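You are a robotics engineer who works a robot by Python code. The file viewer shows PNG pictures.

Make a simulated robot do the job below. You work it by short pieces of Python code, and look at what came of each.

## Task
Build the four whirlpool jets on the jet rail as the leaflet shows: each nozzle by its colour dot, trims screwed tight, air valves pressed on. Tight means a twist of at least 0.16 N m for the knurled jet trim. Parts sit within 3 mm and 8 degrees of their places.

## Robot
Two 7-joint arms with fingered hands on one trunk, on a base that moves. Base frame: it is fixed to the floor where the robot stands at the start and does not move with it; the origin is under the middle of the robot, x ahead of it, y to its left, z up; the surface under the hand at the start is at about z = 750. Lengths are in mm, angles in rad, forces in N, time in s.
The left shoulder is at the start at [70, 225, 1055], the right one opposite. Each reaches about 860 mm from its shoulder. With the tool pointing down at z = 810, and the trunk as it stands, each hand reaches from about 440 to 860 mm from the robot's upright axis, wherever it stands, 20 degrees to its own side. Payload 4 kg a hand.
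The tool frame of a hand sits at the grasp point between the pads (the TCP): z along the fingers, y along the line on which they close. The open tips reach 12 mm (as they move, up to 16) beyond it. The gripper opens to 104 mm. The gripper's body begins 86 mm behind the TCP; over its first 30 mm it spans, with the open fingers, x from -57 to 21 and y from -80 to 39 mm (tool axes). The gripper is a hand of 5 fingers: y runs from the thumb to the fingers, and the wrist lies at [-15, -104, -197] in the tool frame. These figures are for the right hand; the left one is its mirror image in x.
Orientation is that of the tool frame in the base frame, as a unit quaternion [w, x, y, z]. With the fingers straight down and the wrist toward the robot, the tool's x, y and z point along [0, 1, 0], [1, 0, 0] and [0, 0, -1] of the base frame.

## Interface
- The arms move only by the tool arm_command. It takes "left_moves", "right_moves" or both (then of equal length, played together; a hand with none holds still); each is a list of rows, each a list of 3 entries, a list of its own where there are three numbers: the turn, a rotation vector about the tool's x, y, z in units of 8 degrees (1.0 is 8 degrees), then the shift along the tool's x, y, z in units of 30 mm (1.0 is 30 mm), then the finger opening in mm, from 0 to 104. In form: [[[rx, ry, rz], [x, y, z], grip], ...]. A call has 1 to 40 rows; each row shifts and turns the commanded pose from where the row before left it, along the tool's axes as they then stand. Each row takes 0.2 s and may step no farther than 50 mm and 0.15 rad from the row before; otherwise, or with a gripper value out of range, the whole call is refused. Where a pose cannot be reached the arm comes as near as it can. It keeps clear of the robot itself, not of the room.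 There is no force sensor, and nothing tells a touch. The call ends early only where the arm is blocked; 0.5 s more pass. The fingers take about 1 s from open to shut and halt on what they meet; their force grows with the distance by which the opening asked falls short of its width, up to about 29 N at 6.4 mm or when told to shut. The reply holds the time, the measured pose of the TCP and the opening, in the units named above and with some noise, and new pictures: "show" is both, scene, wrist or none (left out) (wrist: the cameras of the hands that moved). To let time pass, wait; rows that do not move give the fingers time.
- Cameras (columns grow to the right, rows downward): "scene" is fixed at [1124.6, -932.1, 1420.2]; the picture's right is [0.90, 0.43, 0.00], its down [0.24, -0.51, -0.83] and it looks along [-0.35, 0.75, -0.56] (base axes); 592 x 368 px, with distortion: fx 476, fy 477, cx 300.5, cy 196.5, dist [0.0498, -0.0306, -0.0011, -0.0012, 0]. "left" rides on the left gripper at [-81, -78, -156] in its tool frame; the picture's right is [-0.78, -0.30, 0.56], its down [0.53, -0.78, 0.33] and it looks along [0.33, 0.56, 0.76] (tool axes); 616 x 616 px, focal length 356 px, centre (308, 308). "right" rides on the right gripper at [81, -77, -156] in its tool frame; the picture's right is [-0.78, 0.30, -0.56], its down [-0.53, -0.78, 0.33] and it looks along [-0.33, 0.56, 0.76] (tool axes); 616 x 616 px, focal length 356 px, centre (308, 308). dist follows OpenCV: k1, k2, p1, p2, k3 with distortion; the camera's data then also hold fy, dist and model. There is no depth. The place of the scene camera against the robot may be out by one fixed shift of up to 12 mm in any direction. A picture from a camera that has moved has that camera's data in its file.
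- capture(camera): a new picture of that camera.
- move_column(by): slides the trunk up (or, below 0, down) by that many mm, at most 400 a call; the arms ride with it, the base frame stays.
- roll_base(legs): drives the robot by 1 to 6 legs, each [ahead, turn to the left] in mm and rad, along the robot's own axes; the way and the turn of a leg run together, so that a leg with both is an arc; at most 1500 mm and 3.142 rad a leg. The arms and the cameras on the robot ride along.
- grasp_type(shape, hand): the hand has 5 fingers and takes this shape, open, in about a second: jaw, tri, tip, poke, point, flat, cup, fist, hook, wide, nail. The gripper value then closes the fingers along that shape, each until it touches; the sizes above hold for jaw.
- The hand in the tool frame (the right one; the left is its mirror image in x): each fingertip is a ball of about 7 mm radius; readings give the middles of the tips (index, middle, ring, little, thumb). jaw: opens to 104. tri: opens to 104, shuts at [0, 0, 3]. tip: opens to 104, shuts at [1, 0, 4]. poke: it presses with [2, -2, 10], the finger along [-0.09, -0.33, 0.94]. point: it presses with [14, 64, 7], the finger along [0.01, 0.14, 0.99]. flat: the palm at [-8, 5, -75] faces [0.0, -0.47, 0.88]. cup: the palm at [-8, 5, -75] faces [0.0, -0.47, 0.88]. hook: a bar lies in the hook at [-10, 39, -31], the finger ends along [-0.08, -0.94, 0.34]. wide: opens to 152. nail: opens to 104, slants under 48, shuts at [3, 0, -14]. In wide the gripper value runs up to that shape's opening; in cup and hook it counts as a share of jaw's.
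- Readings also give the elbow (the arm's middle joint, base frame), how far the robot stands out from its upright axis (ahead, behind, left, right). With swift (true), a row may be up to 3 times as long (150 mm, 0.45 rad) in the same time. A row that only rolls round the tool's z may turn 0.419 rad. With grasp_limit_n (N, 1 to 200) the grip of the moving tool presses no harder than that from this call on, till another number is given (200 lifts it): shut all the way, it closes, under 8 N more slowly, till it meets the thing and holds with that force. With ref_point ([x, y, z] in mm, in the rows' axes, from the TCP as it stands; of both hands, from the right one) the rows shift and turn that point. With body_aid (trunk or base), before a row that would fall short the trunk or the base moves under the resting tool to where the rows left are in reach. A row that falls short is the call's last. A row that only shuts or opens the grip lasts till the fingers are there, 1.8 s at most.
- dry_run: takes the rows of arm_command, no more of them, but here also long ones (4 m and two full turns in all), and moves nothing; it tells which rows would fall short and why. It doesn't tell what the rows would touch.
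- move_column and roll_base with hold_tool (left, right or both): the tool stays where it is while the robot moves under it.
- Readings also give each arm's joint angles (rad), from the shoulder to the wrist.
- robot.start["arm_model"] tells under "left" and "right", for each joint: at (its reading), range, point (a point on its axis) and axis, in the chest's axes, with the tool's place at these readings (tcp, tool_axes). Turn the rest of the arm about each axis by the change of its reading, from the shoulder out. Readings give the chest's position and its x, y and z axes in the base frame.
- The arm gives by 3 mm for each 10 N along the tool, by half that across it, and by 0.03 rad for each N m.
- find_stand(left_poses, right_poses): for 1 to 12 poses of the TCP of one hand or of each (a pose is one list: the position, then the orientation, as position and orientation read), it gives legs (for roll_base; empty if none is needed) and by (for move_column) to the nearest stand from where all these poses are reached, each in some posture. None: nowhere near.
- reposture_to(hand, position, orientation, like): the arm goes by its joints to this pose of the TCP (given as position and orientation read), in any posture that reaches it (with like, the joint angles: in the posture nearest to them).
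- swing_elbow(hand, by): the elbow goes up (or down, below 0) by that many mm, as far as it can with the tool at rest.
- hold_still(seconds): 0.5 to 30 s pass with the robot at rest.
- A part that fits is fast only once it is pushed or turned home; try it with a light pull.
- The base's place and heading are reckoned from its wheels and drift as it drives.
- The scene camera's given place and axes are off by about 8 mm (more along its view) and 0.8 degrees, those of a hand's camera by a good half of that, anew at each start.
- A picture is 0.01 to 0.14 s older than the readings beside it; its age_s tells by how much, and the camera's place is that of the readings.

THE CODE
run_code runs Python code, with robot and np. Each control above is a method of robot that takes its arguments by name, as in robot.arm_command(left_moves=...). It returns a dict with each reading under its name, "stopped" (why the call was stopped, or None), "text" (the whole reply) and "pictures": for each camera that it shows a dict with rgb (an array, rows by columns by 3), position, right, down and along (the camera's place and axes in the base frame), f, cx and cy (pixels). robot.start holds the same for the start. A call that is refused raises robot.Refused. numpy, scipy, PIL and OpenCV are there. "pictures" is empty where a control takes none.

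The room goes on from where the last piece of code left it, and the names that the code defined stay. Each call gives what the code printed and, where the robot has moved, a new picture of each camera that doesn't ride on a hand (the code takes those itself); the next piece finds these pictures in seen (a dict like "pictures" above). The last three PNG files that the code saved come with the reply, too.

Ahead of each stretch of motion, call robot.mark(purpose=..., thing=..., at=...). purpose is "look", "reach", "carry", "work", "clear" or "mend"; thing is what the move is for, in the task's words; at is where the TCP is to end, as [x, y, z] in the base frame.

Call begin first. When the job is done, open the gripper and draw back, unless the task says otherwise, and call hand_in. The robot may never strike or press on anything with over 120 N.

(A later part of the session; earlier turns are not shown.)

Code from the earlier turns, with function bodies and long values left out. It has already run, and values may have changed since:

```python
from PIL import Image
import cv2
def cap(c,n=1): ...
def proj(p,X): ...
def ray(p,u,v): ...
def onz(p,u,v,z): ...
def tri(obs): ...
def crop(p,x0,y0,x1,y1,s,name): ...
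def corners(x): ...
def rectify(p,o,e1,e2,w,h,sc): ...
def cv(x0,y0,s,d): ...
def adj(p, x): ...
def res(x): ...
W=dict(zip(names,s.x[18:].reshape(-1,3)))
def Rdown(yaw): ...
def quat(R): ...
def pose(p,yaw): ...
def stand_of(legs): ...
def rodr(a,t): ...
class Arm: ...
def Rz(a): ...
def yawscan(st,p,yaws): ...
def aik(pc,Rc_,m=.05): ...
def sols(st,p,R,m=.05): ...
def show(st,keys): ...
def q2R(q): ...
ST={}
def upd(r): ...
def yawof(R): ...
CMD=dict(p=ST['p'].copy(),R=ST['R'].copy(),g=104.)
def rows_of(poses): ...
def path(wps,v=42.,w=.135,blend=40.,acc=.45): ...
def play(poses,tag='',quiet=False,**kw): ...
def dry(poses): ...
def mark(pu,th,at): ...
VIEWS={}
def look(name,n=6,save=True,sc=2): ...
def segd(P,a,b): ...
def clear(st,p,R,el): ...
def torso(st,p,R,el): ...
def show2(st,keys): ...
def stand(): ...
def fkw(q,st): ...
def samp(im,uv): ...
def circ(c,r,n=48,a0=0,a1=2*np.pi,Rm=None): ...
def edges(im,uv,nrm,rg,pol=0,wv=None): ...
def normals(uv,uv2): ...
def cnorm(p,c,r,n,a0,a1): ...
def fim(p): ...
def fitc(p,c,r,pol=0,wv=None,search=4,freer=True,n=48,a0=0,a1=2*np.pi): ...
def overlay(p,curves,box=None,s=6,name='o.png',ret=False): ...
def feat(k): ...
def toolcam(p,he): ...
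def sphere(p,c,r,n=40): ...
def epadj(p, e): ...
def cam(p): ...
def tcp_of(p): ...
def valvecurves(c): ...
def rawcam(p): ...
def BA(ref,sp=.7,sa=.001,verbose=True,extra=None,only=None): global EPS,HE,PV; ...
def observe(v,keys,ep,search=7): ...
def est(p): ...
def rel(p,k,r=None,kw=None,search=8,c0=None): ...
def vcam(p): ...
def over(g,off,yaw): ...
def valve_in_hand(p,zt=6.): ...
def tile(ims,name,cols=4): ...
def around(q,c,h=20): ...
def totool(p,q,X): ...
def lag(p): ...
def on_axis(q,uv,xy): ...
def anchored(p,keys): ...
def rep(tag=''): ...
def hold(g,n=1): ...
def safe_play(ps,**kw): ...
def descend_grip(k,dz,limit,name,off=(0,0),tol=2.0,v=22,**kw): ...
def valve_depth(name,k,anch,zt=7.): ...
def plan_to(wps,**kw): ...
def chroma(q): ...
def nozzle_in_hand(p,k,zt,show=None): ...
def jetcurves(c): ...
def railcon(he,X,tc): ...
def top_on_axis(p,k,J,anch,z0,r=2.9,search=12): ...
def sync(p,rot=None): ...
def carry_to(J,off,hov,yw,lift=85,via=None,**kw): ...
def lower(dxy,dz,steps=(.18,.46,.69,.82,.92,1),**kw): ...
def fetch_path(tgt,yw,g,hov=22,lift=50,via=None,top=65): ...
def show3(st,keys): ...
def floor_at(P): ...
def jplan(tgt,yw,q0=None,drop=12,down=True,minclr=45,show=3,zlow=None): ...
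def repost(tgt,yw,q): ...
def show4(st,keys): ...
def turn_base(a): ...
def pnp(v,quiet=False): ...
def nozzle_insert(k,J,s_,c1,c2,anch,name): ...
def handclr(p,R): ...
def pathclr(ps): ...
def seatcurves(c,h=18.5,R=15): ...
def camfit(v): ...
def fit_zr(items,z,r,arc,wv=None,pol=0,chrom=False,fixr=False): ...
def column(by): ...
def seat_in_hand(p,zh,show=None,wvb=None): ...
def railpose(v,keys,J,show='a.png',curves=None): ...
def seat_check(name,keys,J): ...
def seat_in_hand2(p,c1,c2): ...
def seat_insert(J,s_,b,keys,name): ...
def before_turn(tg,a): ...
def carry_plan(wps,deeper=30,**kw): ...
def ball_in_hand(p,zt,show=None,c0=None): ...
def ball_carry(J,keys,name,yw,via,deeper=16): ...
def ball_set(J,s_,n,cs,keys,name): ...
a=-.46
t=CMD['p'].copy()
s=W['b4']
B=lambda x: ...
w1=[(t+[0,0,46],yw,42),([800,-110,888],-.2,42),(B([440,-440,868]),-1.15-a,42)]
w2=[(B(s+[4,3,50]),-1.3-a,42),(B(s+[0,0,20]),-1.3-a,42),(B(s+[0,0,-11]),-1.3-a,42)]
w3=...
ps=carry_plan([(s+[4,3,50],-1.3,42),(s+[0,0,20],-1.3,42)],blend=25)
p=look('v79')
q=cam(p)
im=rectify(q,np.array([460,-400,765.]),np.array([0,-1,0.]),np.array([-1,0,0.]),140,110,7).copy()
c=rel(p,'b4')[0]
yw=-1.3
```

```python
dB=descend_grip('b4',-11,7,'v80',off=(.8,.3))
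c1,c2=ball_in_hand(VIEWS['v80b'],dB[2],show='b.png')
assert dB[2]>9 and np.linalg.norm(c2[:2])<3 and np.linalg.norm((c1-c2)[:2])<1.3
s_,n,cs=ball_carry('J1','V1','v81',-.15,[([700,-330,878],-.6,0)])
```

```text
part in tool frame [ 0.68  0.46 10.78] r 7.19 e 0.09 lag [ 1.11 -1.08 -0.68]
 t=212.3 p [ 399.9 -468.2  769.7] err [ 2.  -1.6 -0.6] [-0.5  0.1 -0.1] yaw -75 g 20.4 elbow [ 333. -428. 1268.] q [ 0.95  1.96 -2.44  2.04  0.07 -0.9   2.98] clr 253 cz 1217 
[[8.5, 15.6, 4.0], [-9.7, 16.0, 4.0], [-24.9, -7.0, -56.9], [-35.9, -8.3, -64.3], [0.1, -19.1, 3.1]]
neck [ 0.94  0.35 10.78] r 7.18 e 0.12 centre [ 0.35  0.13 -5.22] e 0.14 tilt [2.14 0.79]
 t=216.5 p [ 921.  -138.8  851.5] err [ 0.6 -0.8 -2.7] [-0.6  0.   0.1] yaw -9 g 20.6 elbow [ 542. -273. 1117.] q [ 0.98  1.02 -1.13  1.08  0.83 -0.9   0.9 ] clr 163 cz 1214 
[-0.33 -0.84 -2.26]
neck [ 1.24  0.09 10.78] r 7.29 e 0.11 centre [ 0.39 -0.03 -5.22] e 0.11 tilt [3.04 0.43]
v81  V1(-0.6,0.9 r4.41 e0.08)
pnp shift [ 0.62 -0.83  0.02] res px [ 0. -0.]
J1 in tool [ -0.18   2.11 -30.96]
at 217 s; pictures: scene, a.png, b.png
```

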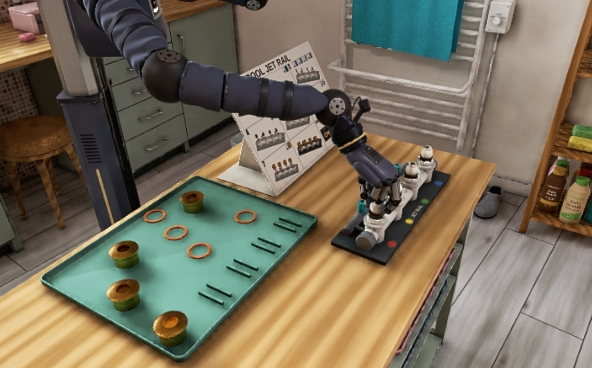

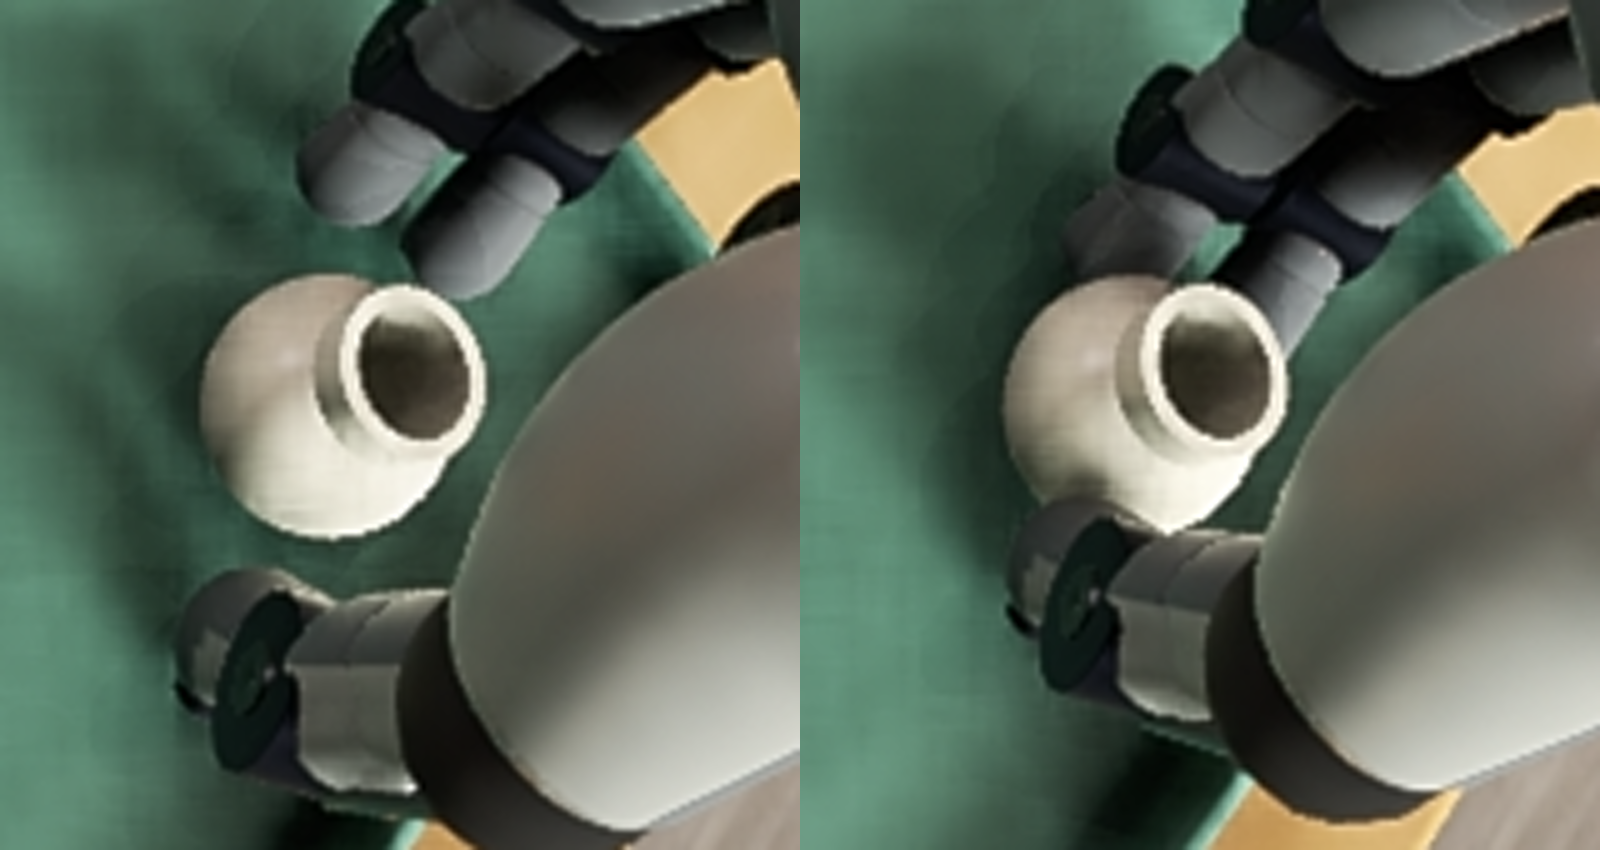

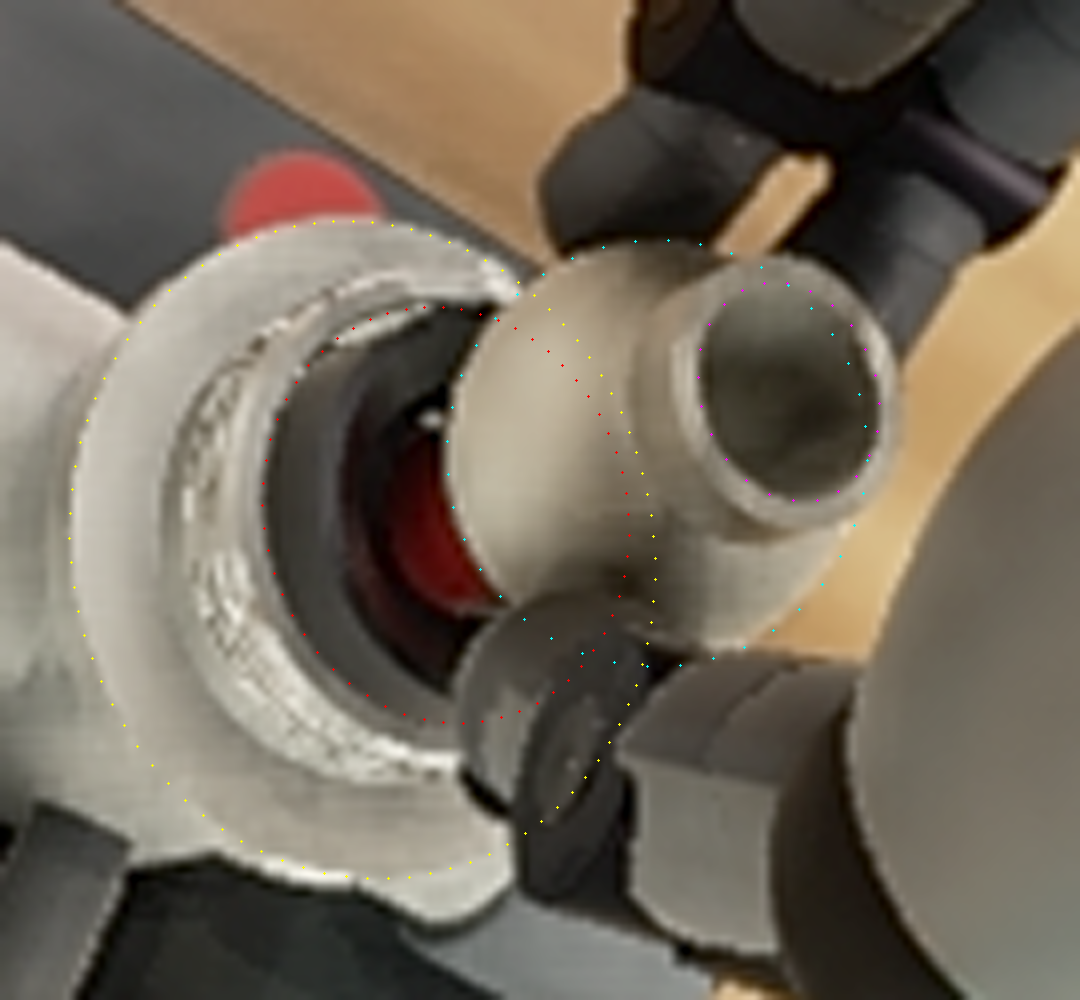

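```python
p=ball_set('J1',s_,n,cs,'V1','v82')
```

```text
t=217.7 p [ 920.3 -136.1  842.3] err [-0.  -0.4 -0.3] [-0.7 -0.1  0.1] yaw -9 g 20.3 elbow [ 545. -264. 1112.] q [ 0.97  1.   -1.13  1.06  0.82 -0.88  0.9 ] clr 156 cz 1214 
lag change [0.12 0.39 1.99]
neck [ 1.07 -0.87 10.78] r 7.20 e 0.11 centre [ 0.49 -0.39 -5.22] e 0.14 tilt [ 2.09 -1.72]
v82a  V1(-0.9,1.3 r4.40 e0.07)
pnp shift [ 0.86 -1.22  0.04] res px [ 0. -0.]
J1 in tool [ -0.21  -0.3  -21.45]
bottom over rim 5.225511312198961
v82b  V1(-0.2,1.1 r4.41 e0.06)
pnp shift [ 0.21 -1.05  0.02] res px [0. 0.]
J1 in tool [ -0.34  -0.33 -19.17]
neck [ 1.68 -1.91 11.23] r 7.33 e 0.11 centre [ 1.07 -1.14 -4.77] e 0.13 tilt [ 2.16 -2.77]
neck off axis [ 2.02 -1.58] centre off axis [ 1.41 -0.81]
at 219 s; pictures: scene, b.png
```

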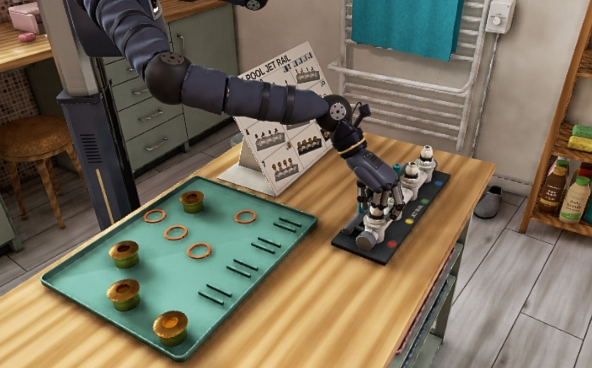

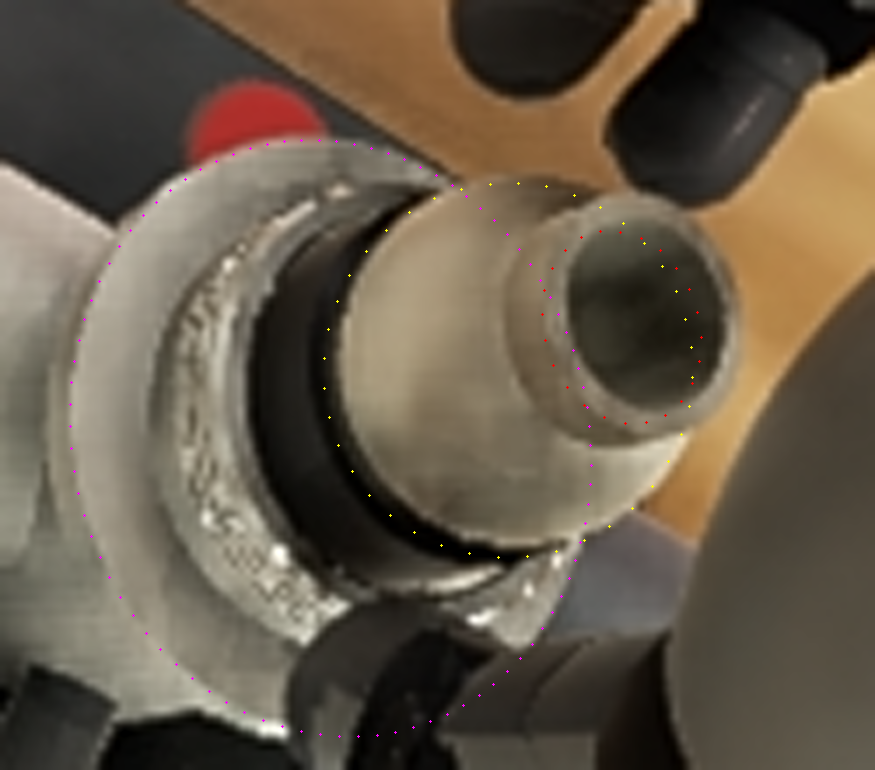

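```python
sync(p)
t=CMD['p'].copy();yw=yawof(CMD['R']);s=W['r3'];y_=-.4
mark('reach','orange gasket',s+[0,0,8])
ps=carry_plan([(t+[0,0,46],yw,42),([780,-200,888],-.25,50),(s+[10,4,75],y_,70),(s+[0,0,55],y_,80)],deeper=50,blend=35)
print(len(ps),pathclr(ps));assert pathclr(ps)>25
play(ps)
r=upd(robot.grasp_type(shape='nail',hand='right'));CMD['g']=104;print(r['text'])
p=look('v83');print(rel(p,'r3'),lag(p))
```

```text
14 84.02549637163568
 t=222.5 p [ 505.7 -296.5  810.4] err [ 1.2 -3.2 -0.1] [-0.6 -0.3  0.3] yaw -23 g 80.9 elbow [ 387. -415. 1278.] q [ 0.57  1.86 -1.89  2.32 -0.24 -0.98  2.5 ] clr 113 cz 1219 
time: 223.4
left_position: [583.4, 423.8, 1143.7]
left_orientation: [-0.001, 0.508, 0.862, -0.001]
left_grip_width: 103.6
left_shape: jaw
left_fingertips: [[-6.1, 57.6, 3.4], [11.2, 59.3, 4.1], [27.9, 60.0, -0.2], [43.3, 57.3, -19.1], [0.2, -59.3, 2.9]]
left_joint angles: [1.175, 0.171, -0.569, 1.655, 0.454, -2.004, 0.639]
left_elbow: [299.4, 472.3, 1110.0]
right_position: [505.9, -296.5, 810.4]
right_orientation: [0.004, 0.834, 0.551, -0.002]
right_grip_width: 98.7
right_shape: nail
right_fingertips: [[0.2, 59.3, 2.4], [-9.1, -2.5, -42.1], [-25.3, -7.5, -56.4], [-36.7, -9.6, -61.8], [0.0, -59.7, 0.7]]
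right_joint angles: [0.569, 1.859, -1.885, 2.318, -0.227, -0.983, 2.496]
right_elbow: [387.0, -414.6, 1278.3]
trunk travel left (down, up): [-711.0, 229.0]
robot x, y, heading: [102.3, 52.7, 0.504]
stands out: [680.0, 270.0, 340.0, 615.0]
chest position: [101.5, 52.1, 1218.6]
chest axes: [[0.874, 0.4859, -0.0002], [-0.4859, 0.874, 0.0002], [0.0002, -0.0001, 1.0]]
(array([ 505.53, -294.51,  755.46]), array([ 505.54, -291.86,  755.84]), np.float64(25.632050808024022), np.float64(0.20729400771729325)) [-0.01 -2.66 -0.37]
at 223 s; pictures: scene, w.png
```

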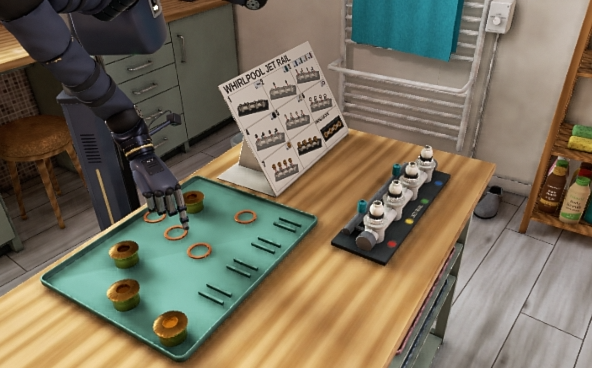

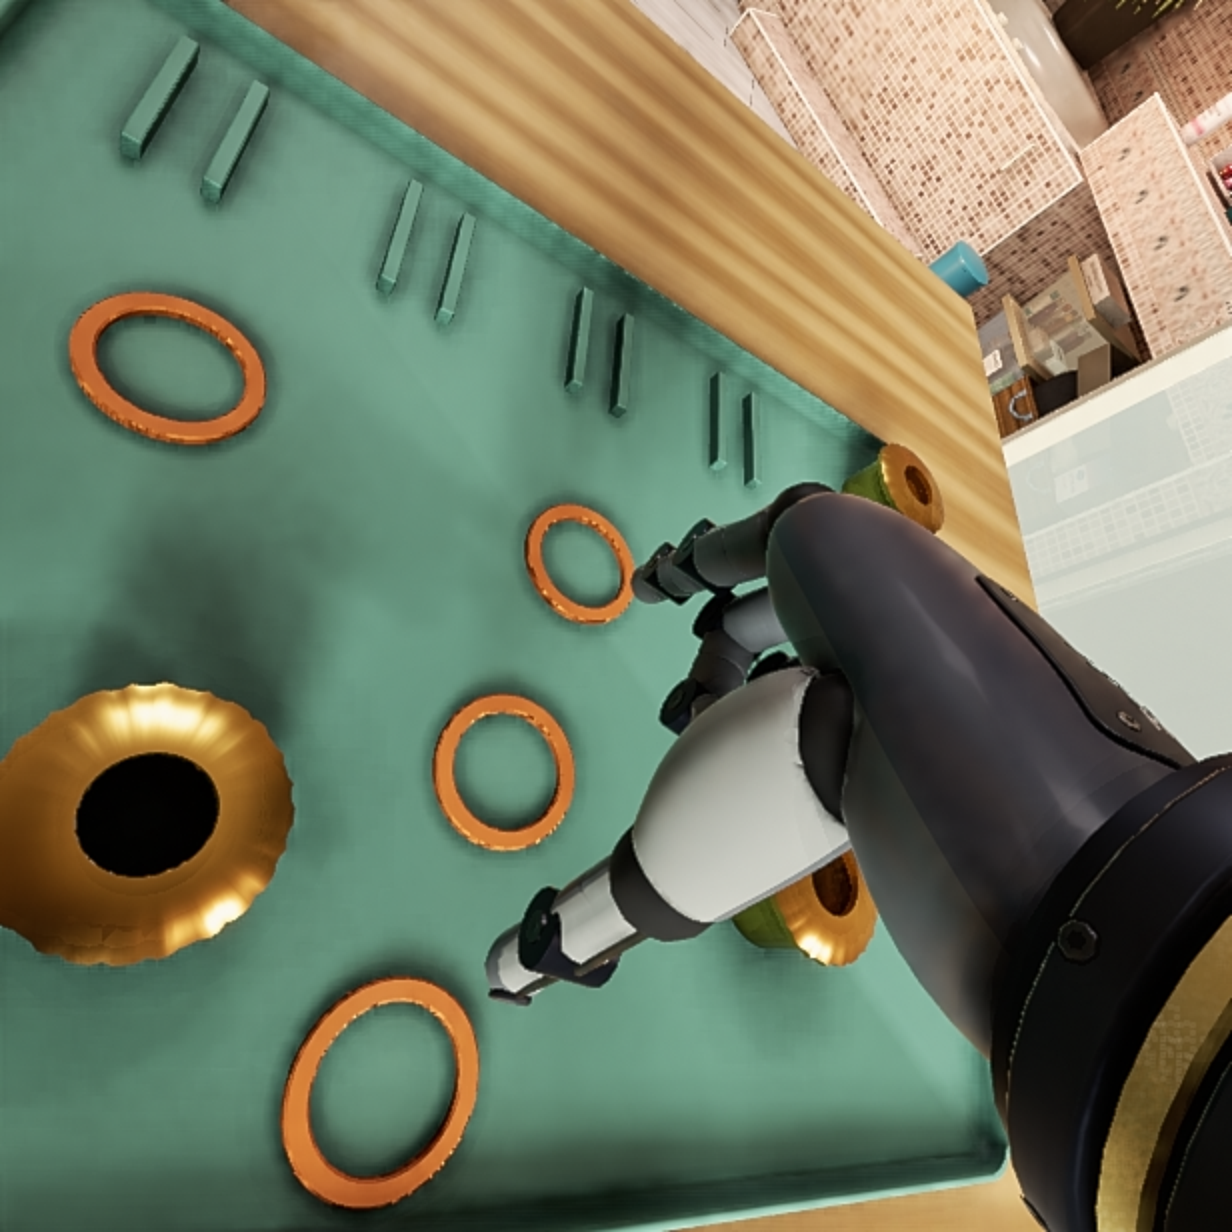

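```python
c,g,r_,e=rel(p,'r3');yw=yawof(CMD['R'])
play(path([(g+[0,0,19],yw,59)],v=20)+hold(59,0))
p=look('v84');print(ST['r']['right_fingertips'],rel(p,'r3'),lag(p))
crop(p,200,240,420,500,5,'a.png')
```

```text
t=224.5 p [ 505.6 -292.3  775.6] err [ 0.1 -0.4  0.8] [-0.5 -0.1 -0.1] yaw -23 g 60.8 elbow [ 410. -410. 1244.] q [ 0.56  1.74 -1.92  2.23 -0.26 -1.02  2.56] clr 114 cz 1219 
[[-0.6, 38.5, -3.0], [-9.3, -4.0, -47.2], [-25.3, -6.8, -55.3], [-36.2, -8.9, -62.5], [0.0, -37.5, -5.3]] (array([ 505.68, -293.11,  755.46]), array([ 505.48, -292.6 ,  754.71]), np.float64(25.628016930642083), np.float64(0.09586003814339433)) [ 0.2  -0.51  0.75]
at 225 s; pictures: scene, w.png, a.png
```

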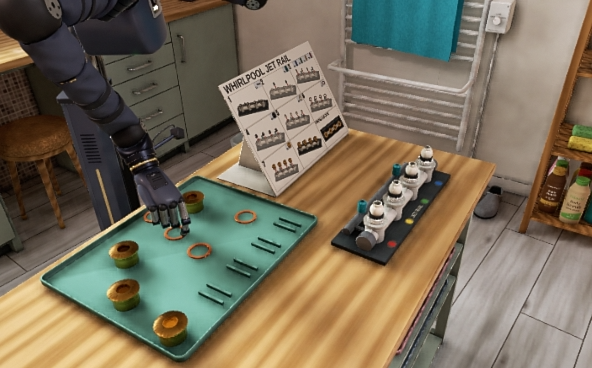

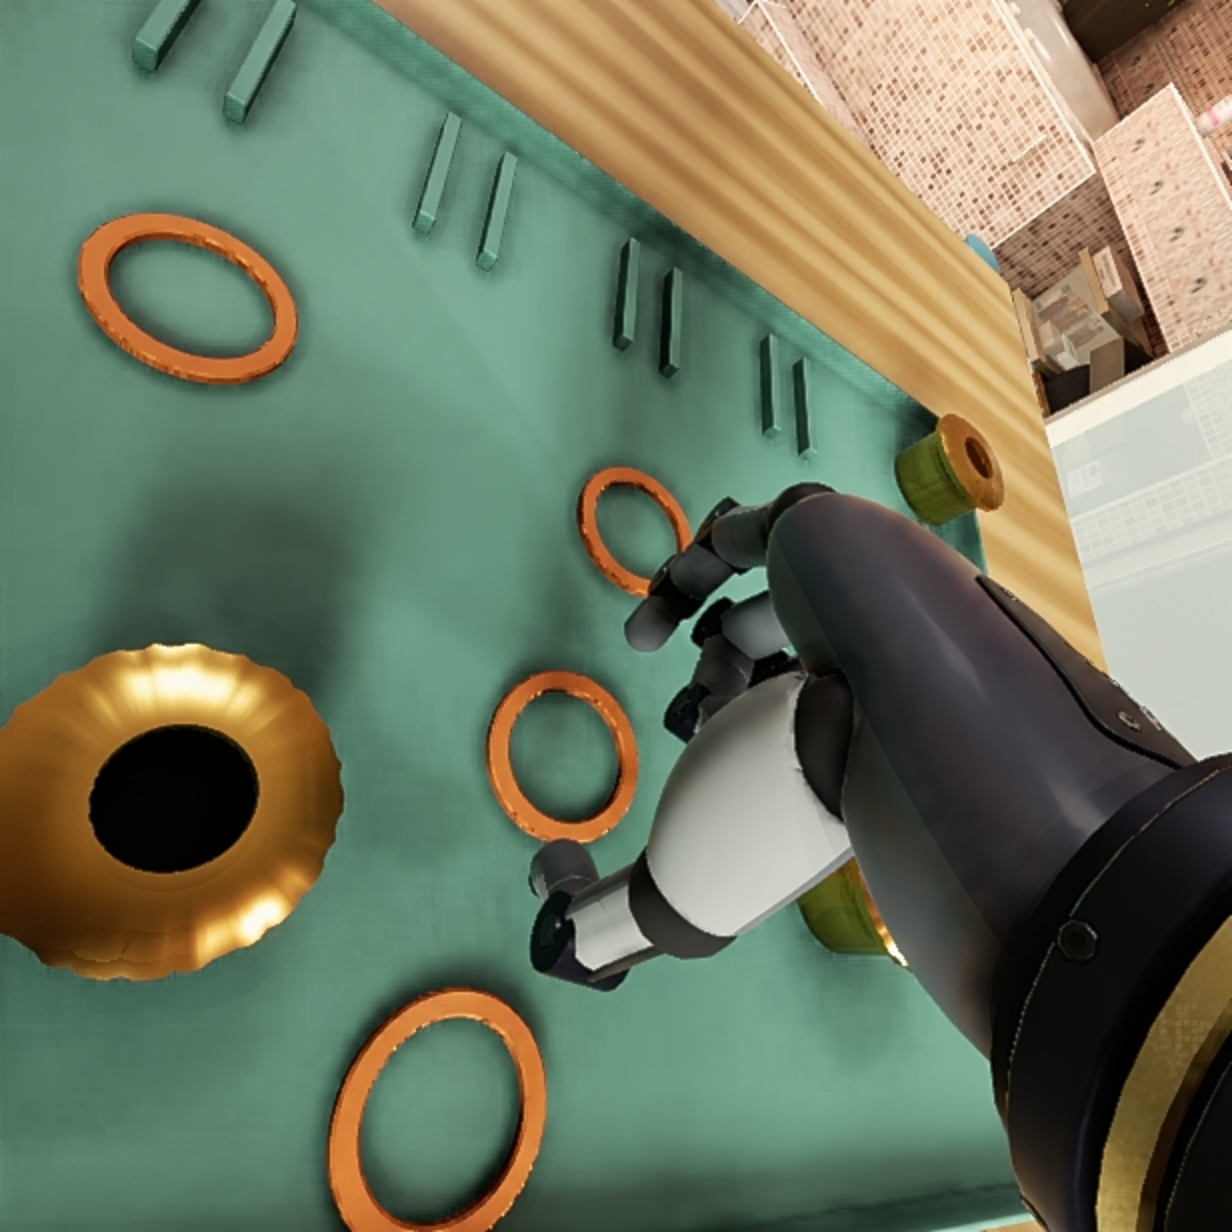

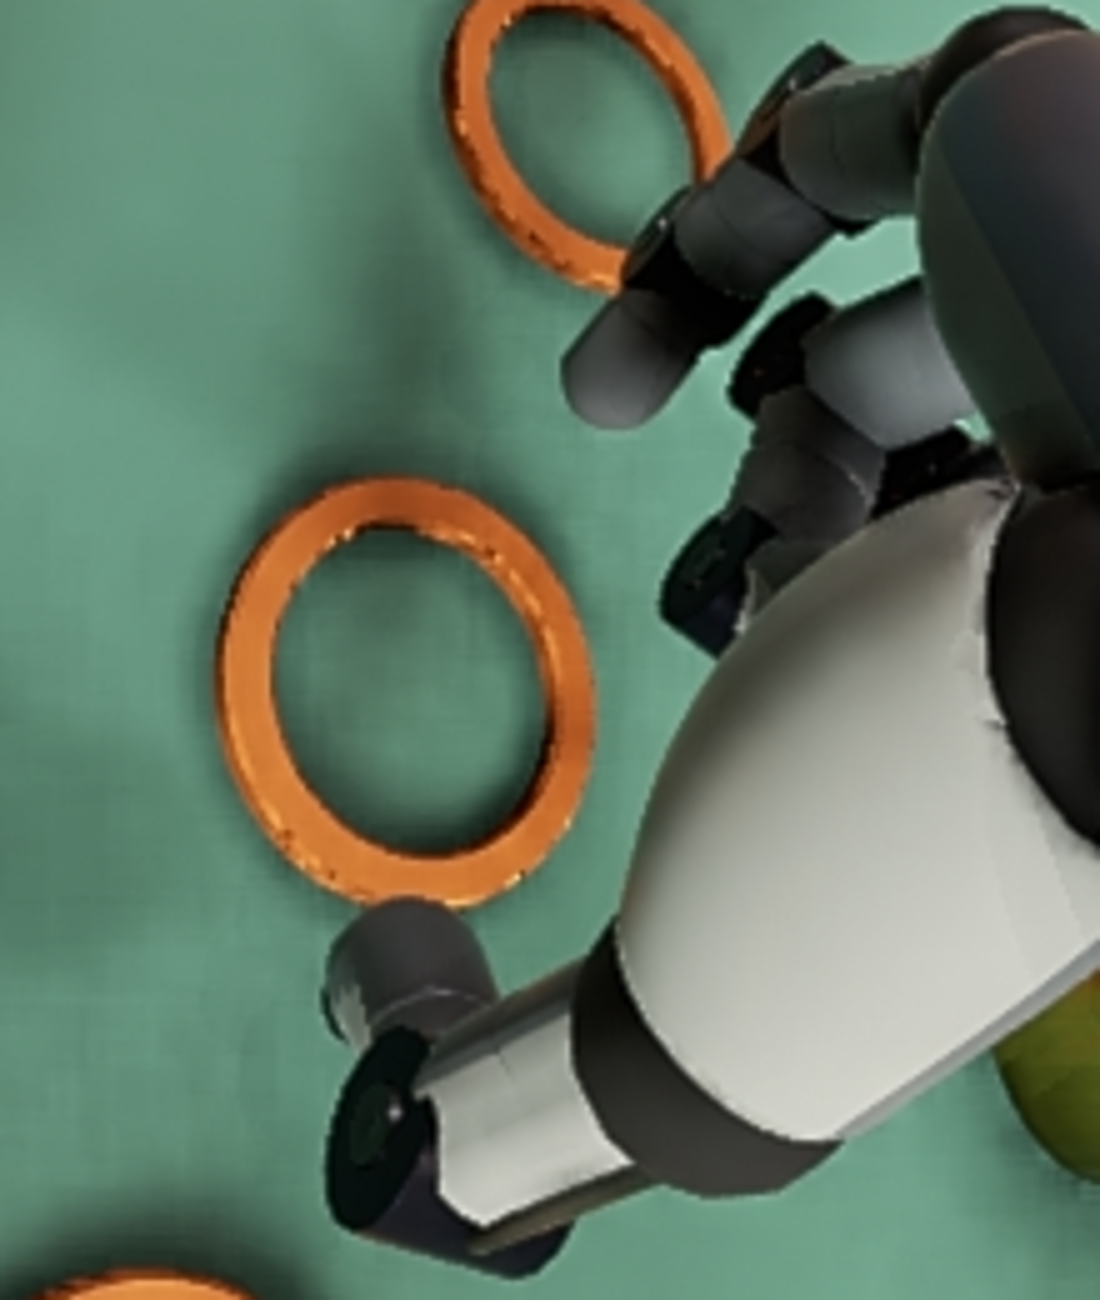

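```python
c,g,r_,e=rel(p,'r3');yw=yawof(CMD['R'])
t=g+[0,0,6.5]-Rz(yw)@[0.3,0,0];t0=CMD['p'].copy()
play([(t0+(t-t0)*s,CMD['R'],g_) for s,g_ in ((.3,52),(.7,49),(1,49))])
p=look('v85',save=False);print(ST['r']['right_fingertips'],rel(p,'r3'),lag(p))
crop(p,220,270,400,490,6,'a.png')
```

```text
t=225.6 p [ 505.1 -293.9  761.9] err [-0.1 -1.4  0.7] [-0.6 -0.1 -0.2] yaw -23 g 52.4 elbow [ 414. -407. 1236.] q [ 0.56  1.7  -1.94  2.19 -0.27 -1.03  2.59] clr 118 cz 1219 
[[1.2, 28.6, -10.7], [-8.7, -3.1, -48.0], [-24.8, -7.1, -58.0], [-36.4, -8.3, -64.0], [-0.5, -30.1, -11.1]] (array([ 505.44, -293.5 ,  755.46]), array([ 505.6 , -291.9 ,  753.98]), np.float64(25.676360230028216), np.float64(0.17827987498318154)) [-0.16 -1.6   1.48]
at 226 s; pictures: scene, a.png
```

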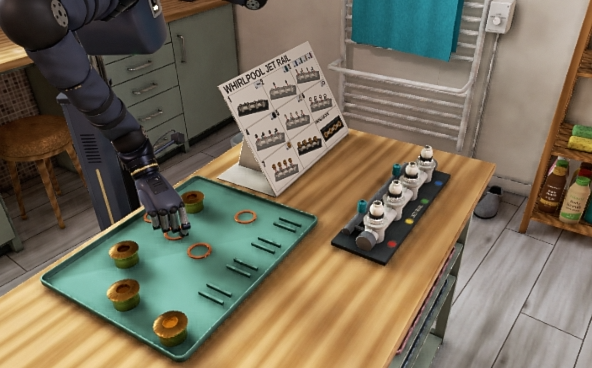

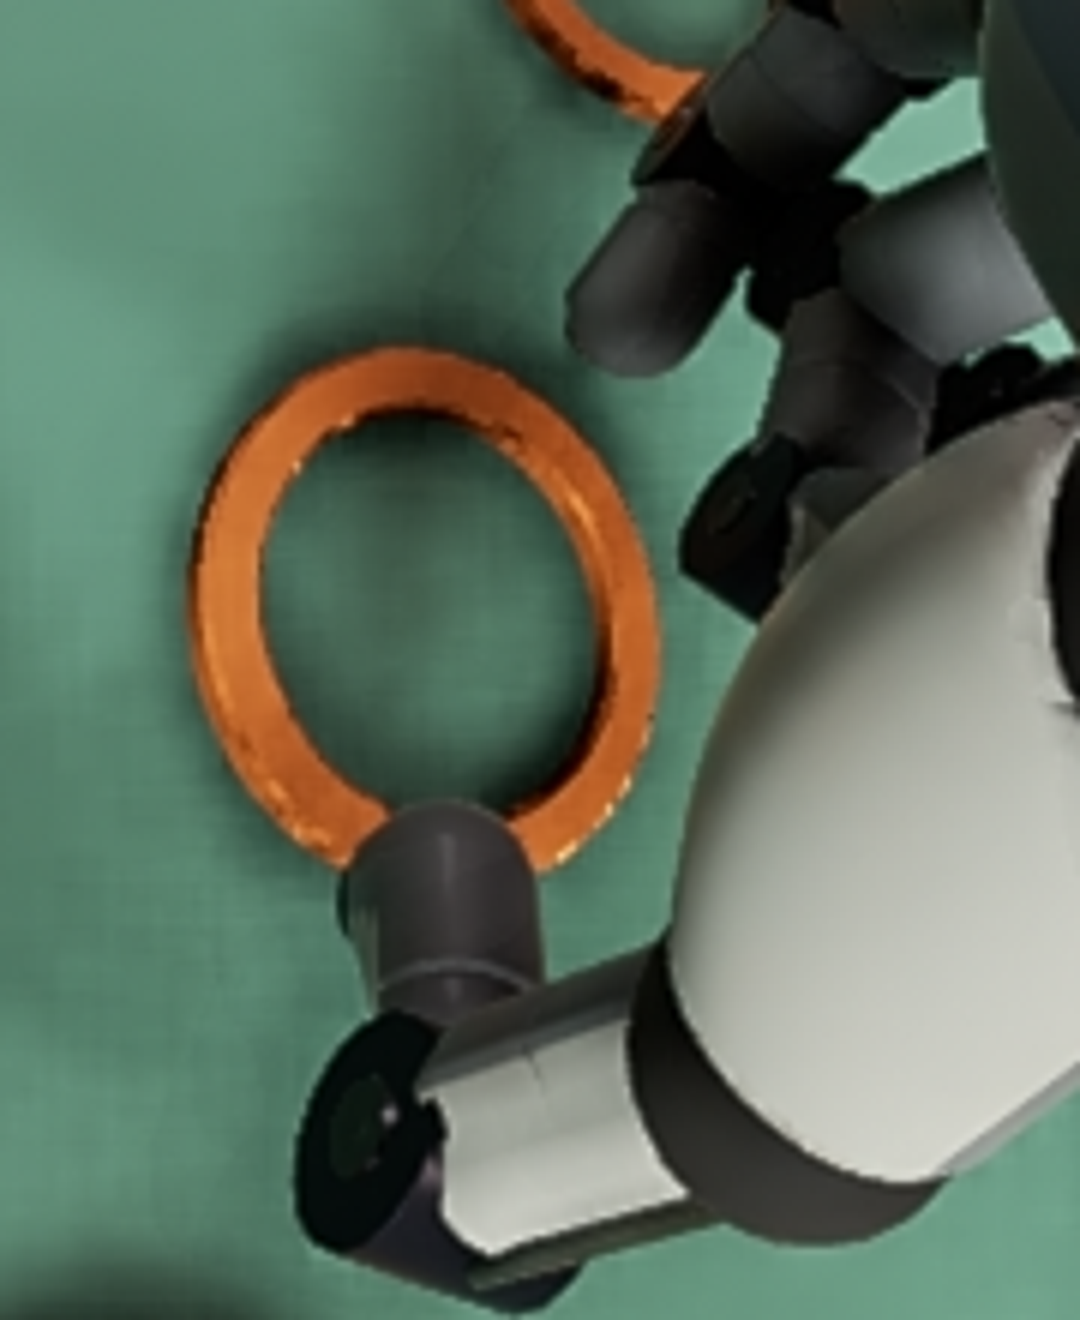

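```python
def tips():
    f=np.array(ST['r']['right_fingertips'],float);return np.c_[f[:,1],f[:,0],-f[:,2]]
def ring_in_tool(p,z,c0=None,show=None,r=25.6):
    q=vcam(p);c,r2,e=fitc(q,[0,0,z] if c0 is None else c0,r,search=6,wv=[-0.8,0.3,0.3]);return c,r2,e
c,g,r_,e=rel(p,'r3');yw=yawof(CMD['R']);d=Rz(-yw)@(g-CMD['p']);m=tips()[[0,4]].mean(0);print(d,m)
lower((d-m)[:2],5.5,steps=(.5,.9,1))
p=look('v86',save=False);c,g,r_,e=rel(p,'r3');print(tips(),Rz(-yw)@(g-CMD['p']),r_,e,lag(p))
crop(p,220,270,400,490,6,'a.png')
```

```text
[ 0.14  0.69 -7.23] [-0.75  0.35 10.9 ]
 t=226.5 p [ 504.9 -293.3  757. ] err [-1.3 -0.8  1.3] [-0.7 -0.2 -0.1] yaw -23 g 49.4 elbow [ 418. -406. 1228.] q [ 0.55  1.68 -1.94  2.17 -0.28 -1.03  2.6 ] clr 119 cz 1219 
[[ 32.2   0.7  12.4]
 [ -4.2  -9.   47.8]
 [ -7.2 -25.6  56.1]
 [ -8.3 -36.6  61.5]
 [-32.4   0.4  13.1]] [-0.36 -0.13 -1.76] 25.718925601773748 0.1772381646416118 [-0.85 -1.17  1.51]
at 226 s; pictures: scene, a.png
```

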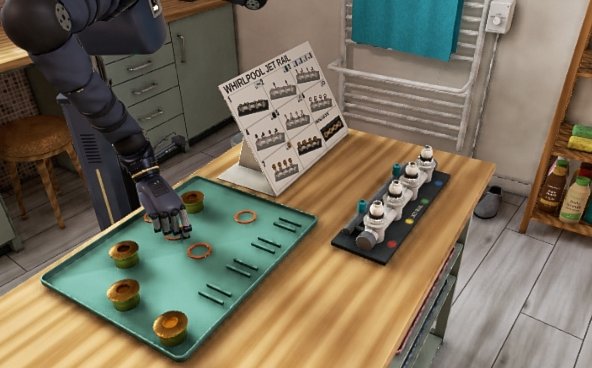

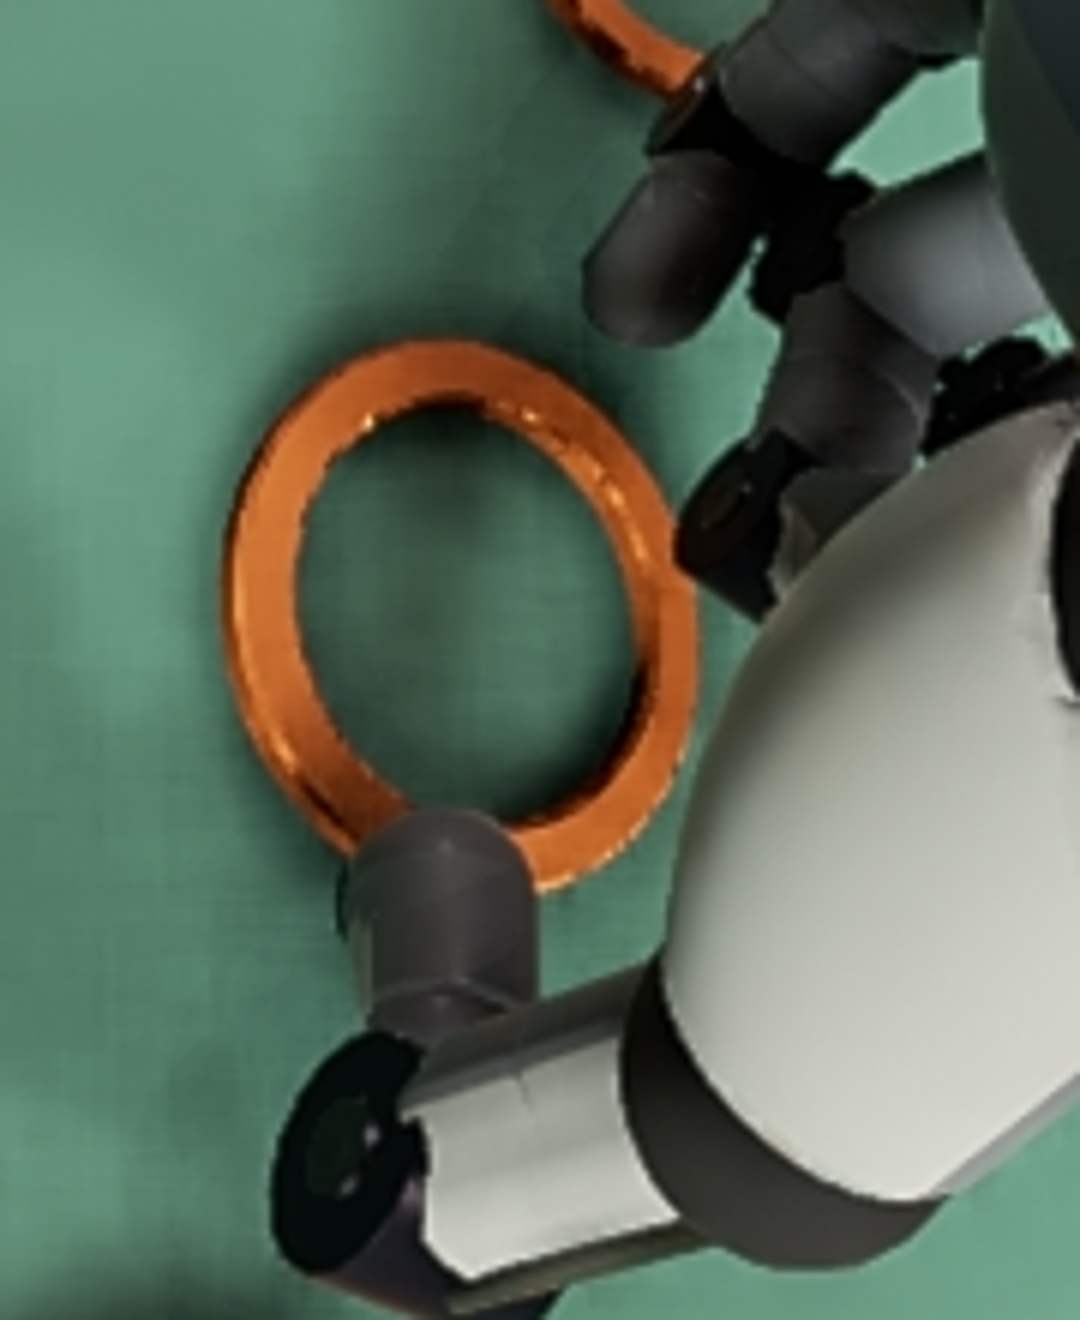

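```python
l0=lag(p)
lower((0,0),7.5,steps=(.5,.85,1))
p=look('v87',save=False);c,g,r_,e=rel(p,'r3');print(tips(),Rz(-yw)@(g-CMD['p']),r_,e,lag(p)-l0)
crop(p,220,270,400,490,6,'a.png')
```

```text
t=227.5 p [ 506.7 -294.   749.3] err [ 0.5 -1.5  1.1] [-0.6 -0.1 -0.2] yaw -23 g 49.3 elbow [ 422. -404. 1224.] q [ 0.55  1.66 -1.95  2.15 -0.28 -1.03  2.61] clr 120 cz 1219 
[[ 32.2   0.7  12.4]
 [ -4.2  -9.   47.8]
 [ -7.2 -25.6  56.1]
 [ -8.3 -36.6  61.5]
 [-32.2   1.4  14. ]] [-0.59  0.41  6.03] 25.513182515241734 0.13864930939953723 [ 1.24 -0.28 -0.29]
at 227 s; pictures: scene, a.png
```

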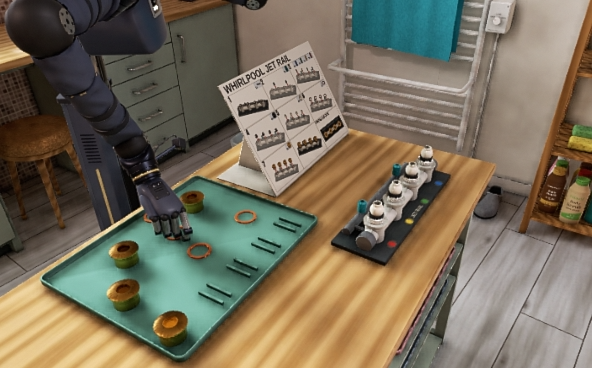

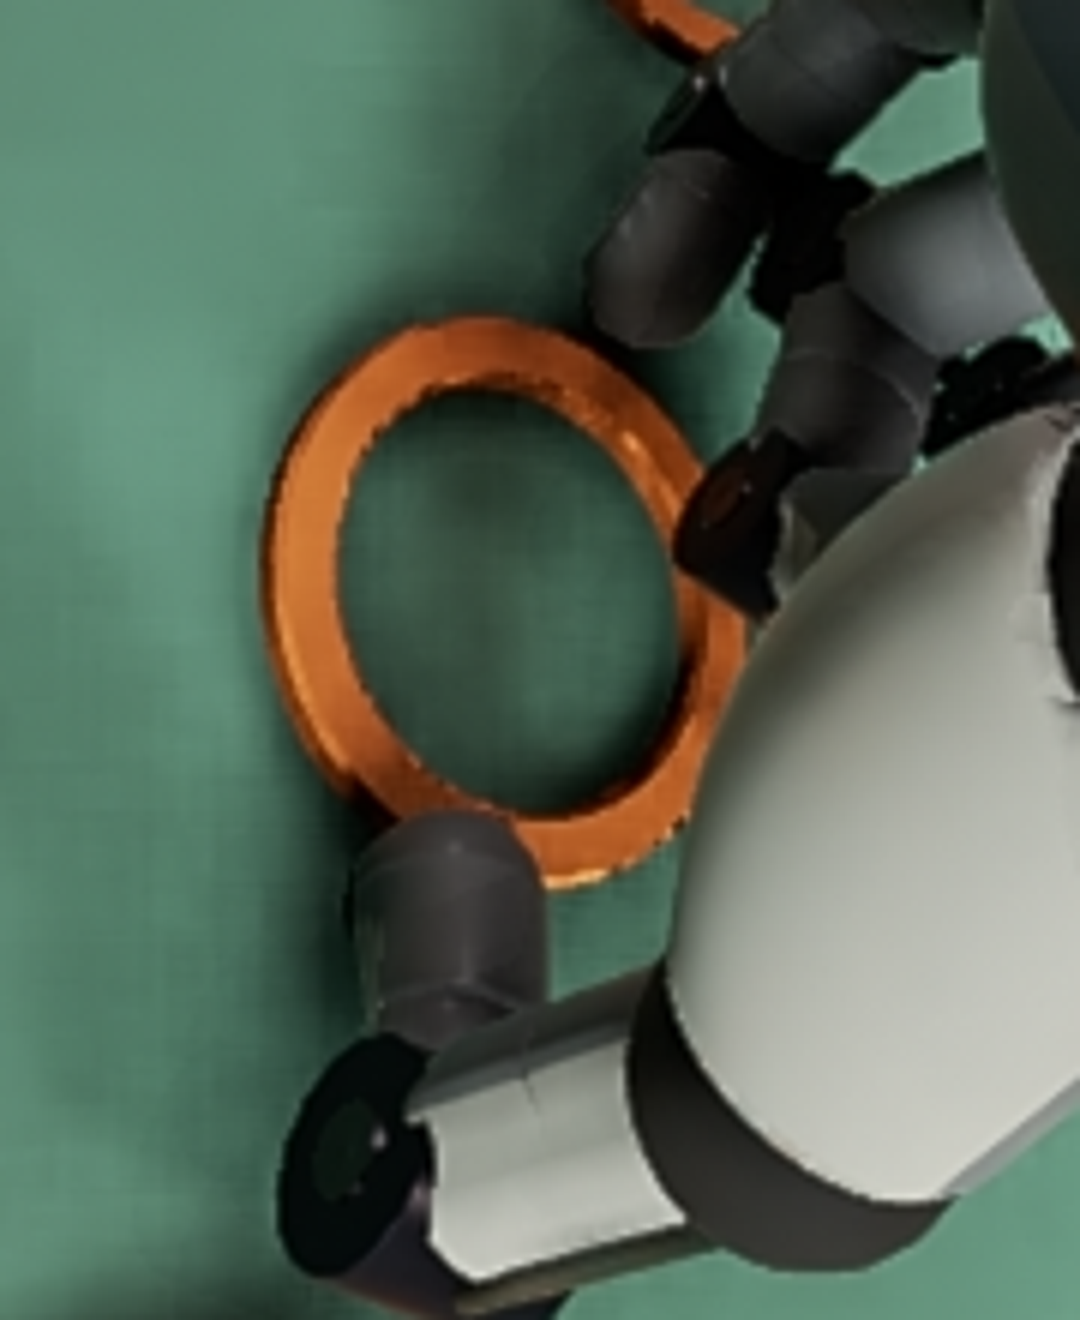

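```python
lower((0,0),1.8,steps=(1,),quiet=True)
print(tips()[[0,4]],ST['p'])
play(hold(0),grasp_limit_n=5)
p=look('v88',save=False);c,g,r_,e=rel(p,'r3');print(tips(),Rz(-yw)@(g-CMD['p']),r_,e,lag(p)-l0)
crop(p,220,270,400,490,6,'a.png')
```

```text
[[ 32.2   0.7  12.4]
 [-32.1  -0.2  14.6]] [ 506.9 -293.6  749.1]
 t=228.6 p [ 504.5 -293.9  749.5] err [-1.7 -1.4  3.1] [-0.6 -0.1 -0.2] yaw -23 g 43.5 elbow [ 424. -404. 1220.] q [ 0.55  1.65 -1.95  2.15 -0.28 -1.04  2.62] clr 121 cz 1219 
[[ 29.    1.1  13.5]
 [ -2.8  -9.   49.2]
 [ -6.8 -24.5  57.8]
 [ -8.4 -36.5  63.7]
 [-28.9   0.9  14.6]] [ 1.99 -0.09  6.03] 25.69238029450499 0.2373184511562238 [-0.72  0.33  1.51]
at 229 s; pictures: scene, a.png
```

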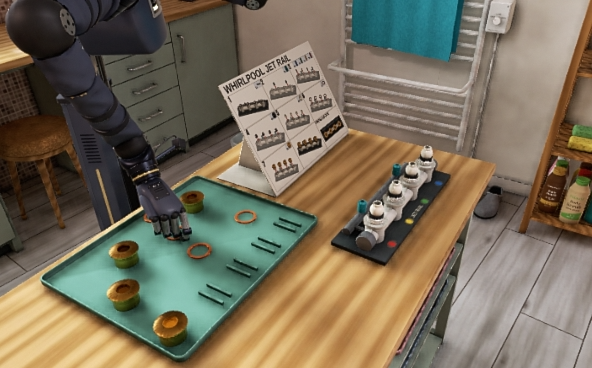

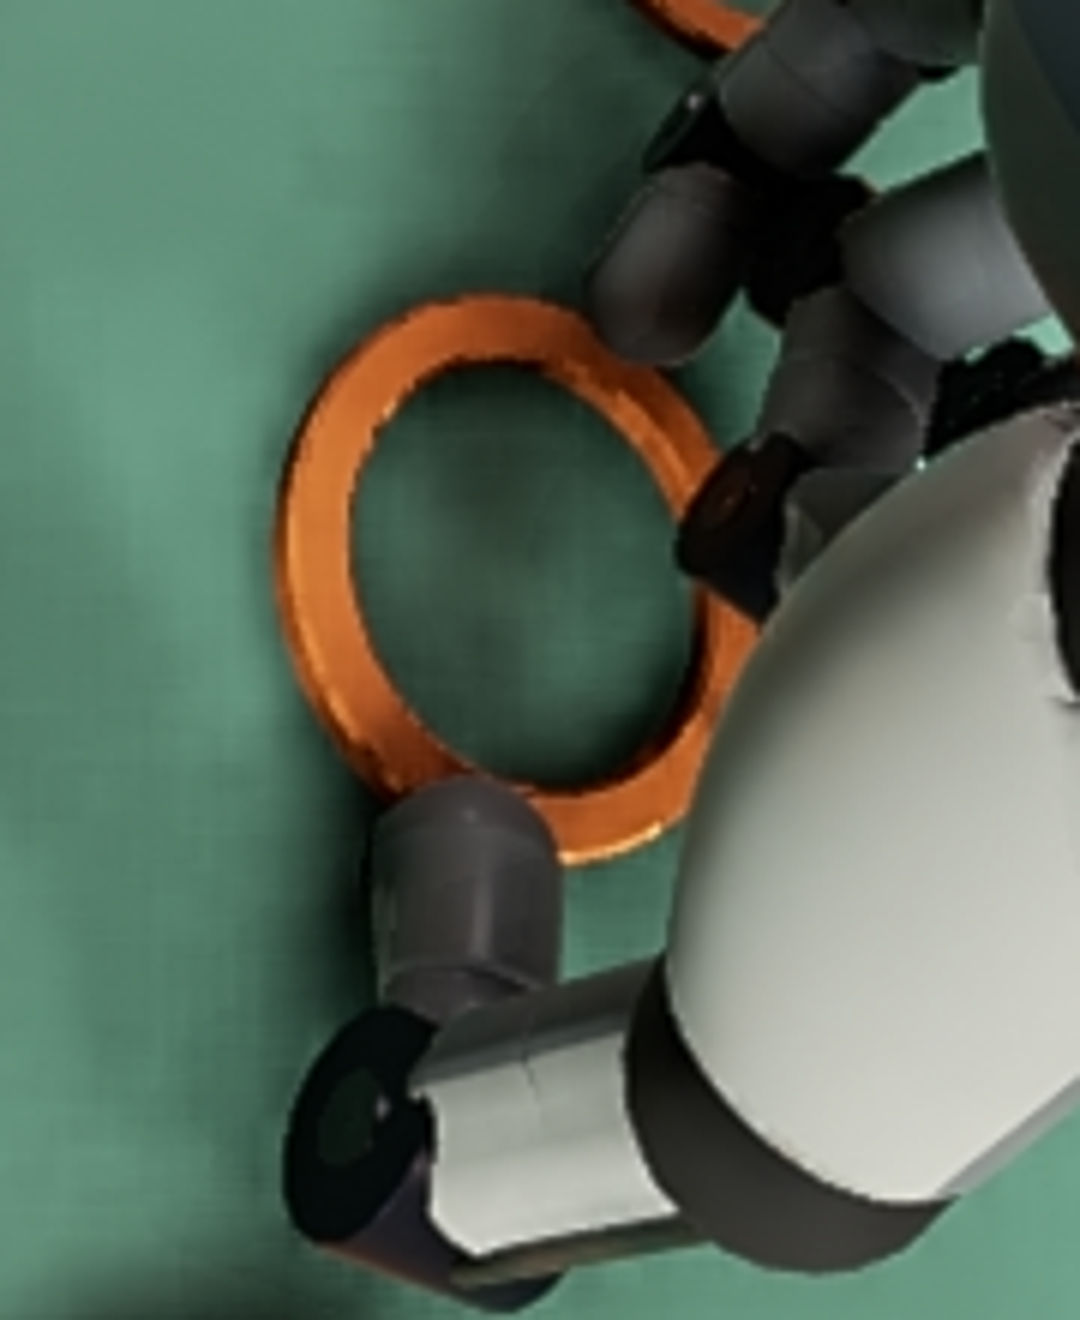

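```python
mark('carry','orange gasket',W['J1']+[0,0,-5])
lower((0,0),-24,steps=(1/6,1/3+.03,2/3+.03,1))
p=look('v89',save=False);print(tips(),ring_in_tool(p,6.0),lag(p))
crop(p,220,270,400,490,6,'a.png')
```

```text
t=229.9 p [ 506.8 -293.9  772.2] err [ 0.6 -1.4  1.8] [-0.6 -0.1 -0.1] yaw -23 g 43.5 elbow [ 409. -409. 1247.] q [ 0.55  1.73 -1.92  2.22 -0.26 -1.02  2.57] clr 116 cz 1219 
[[ 29.7   1.7  13.8]
 [ -2.1  -8.2  57.7]
 [ -6.1 -25.2  63.4]
 [ -5.9 -37.3  69.6]
 [-28.9   0.9  14.6]] (array([1.62, 0.51, 6.  ]), np.float64(25.633817971940193), np.float64(0.2402993913241389)) [ 0.22 -1.29  2.34]
at 230 s; pictures: scene, a.png
```

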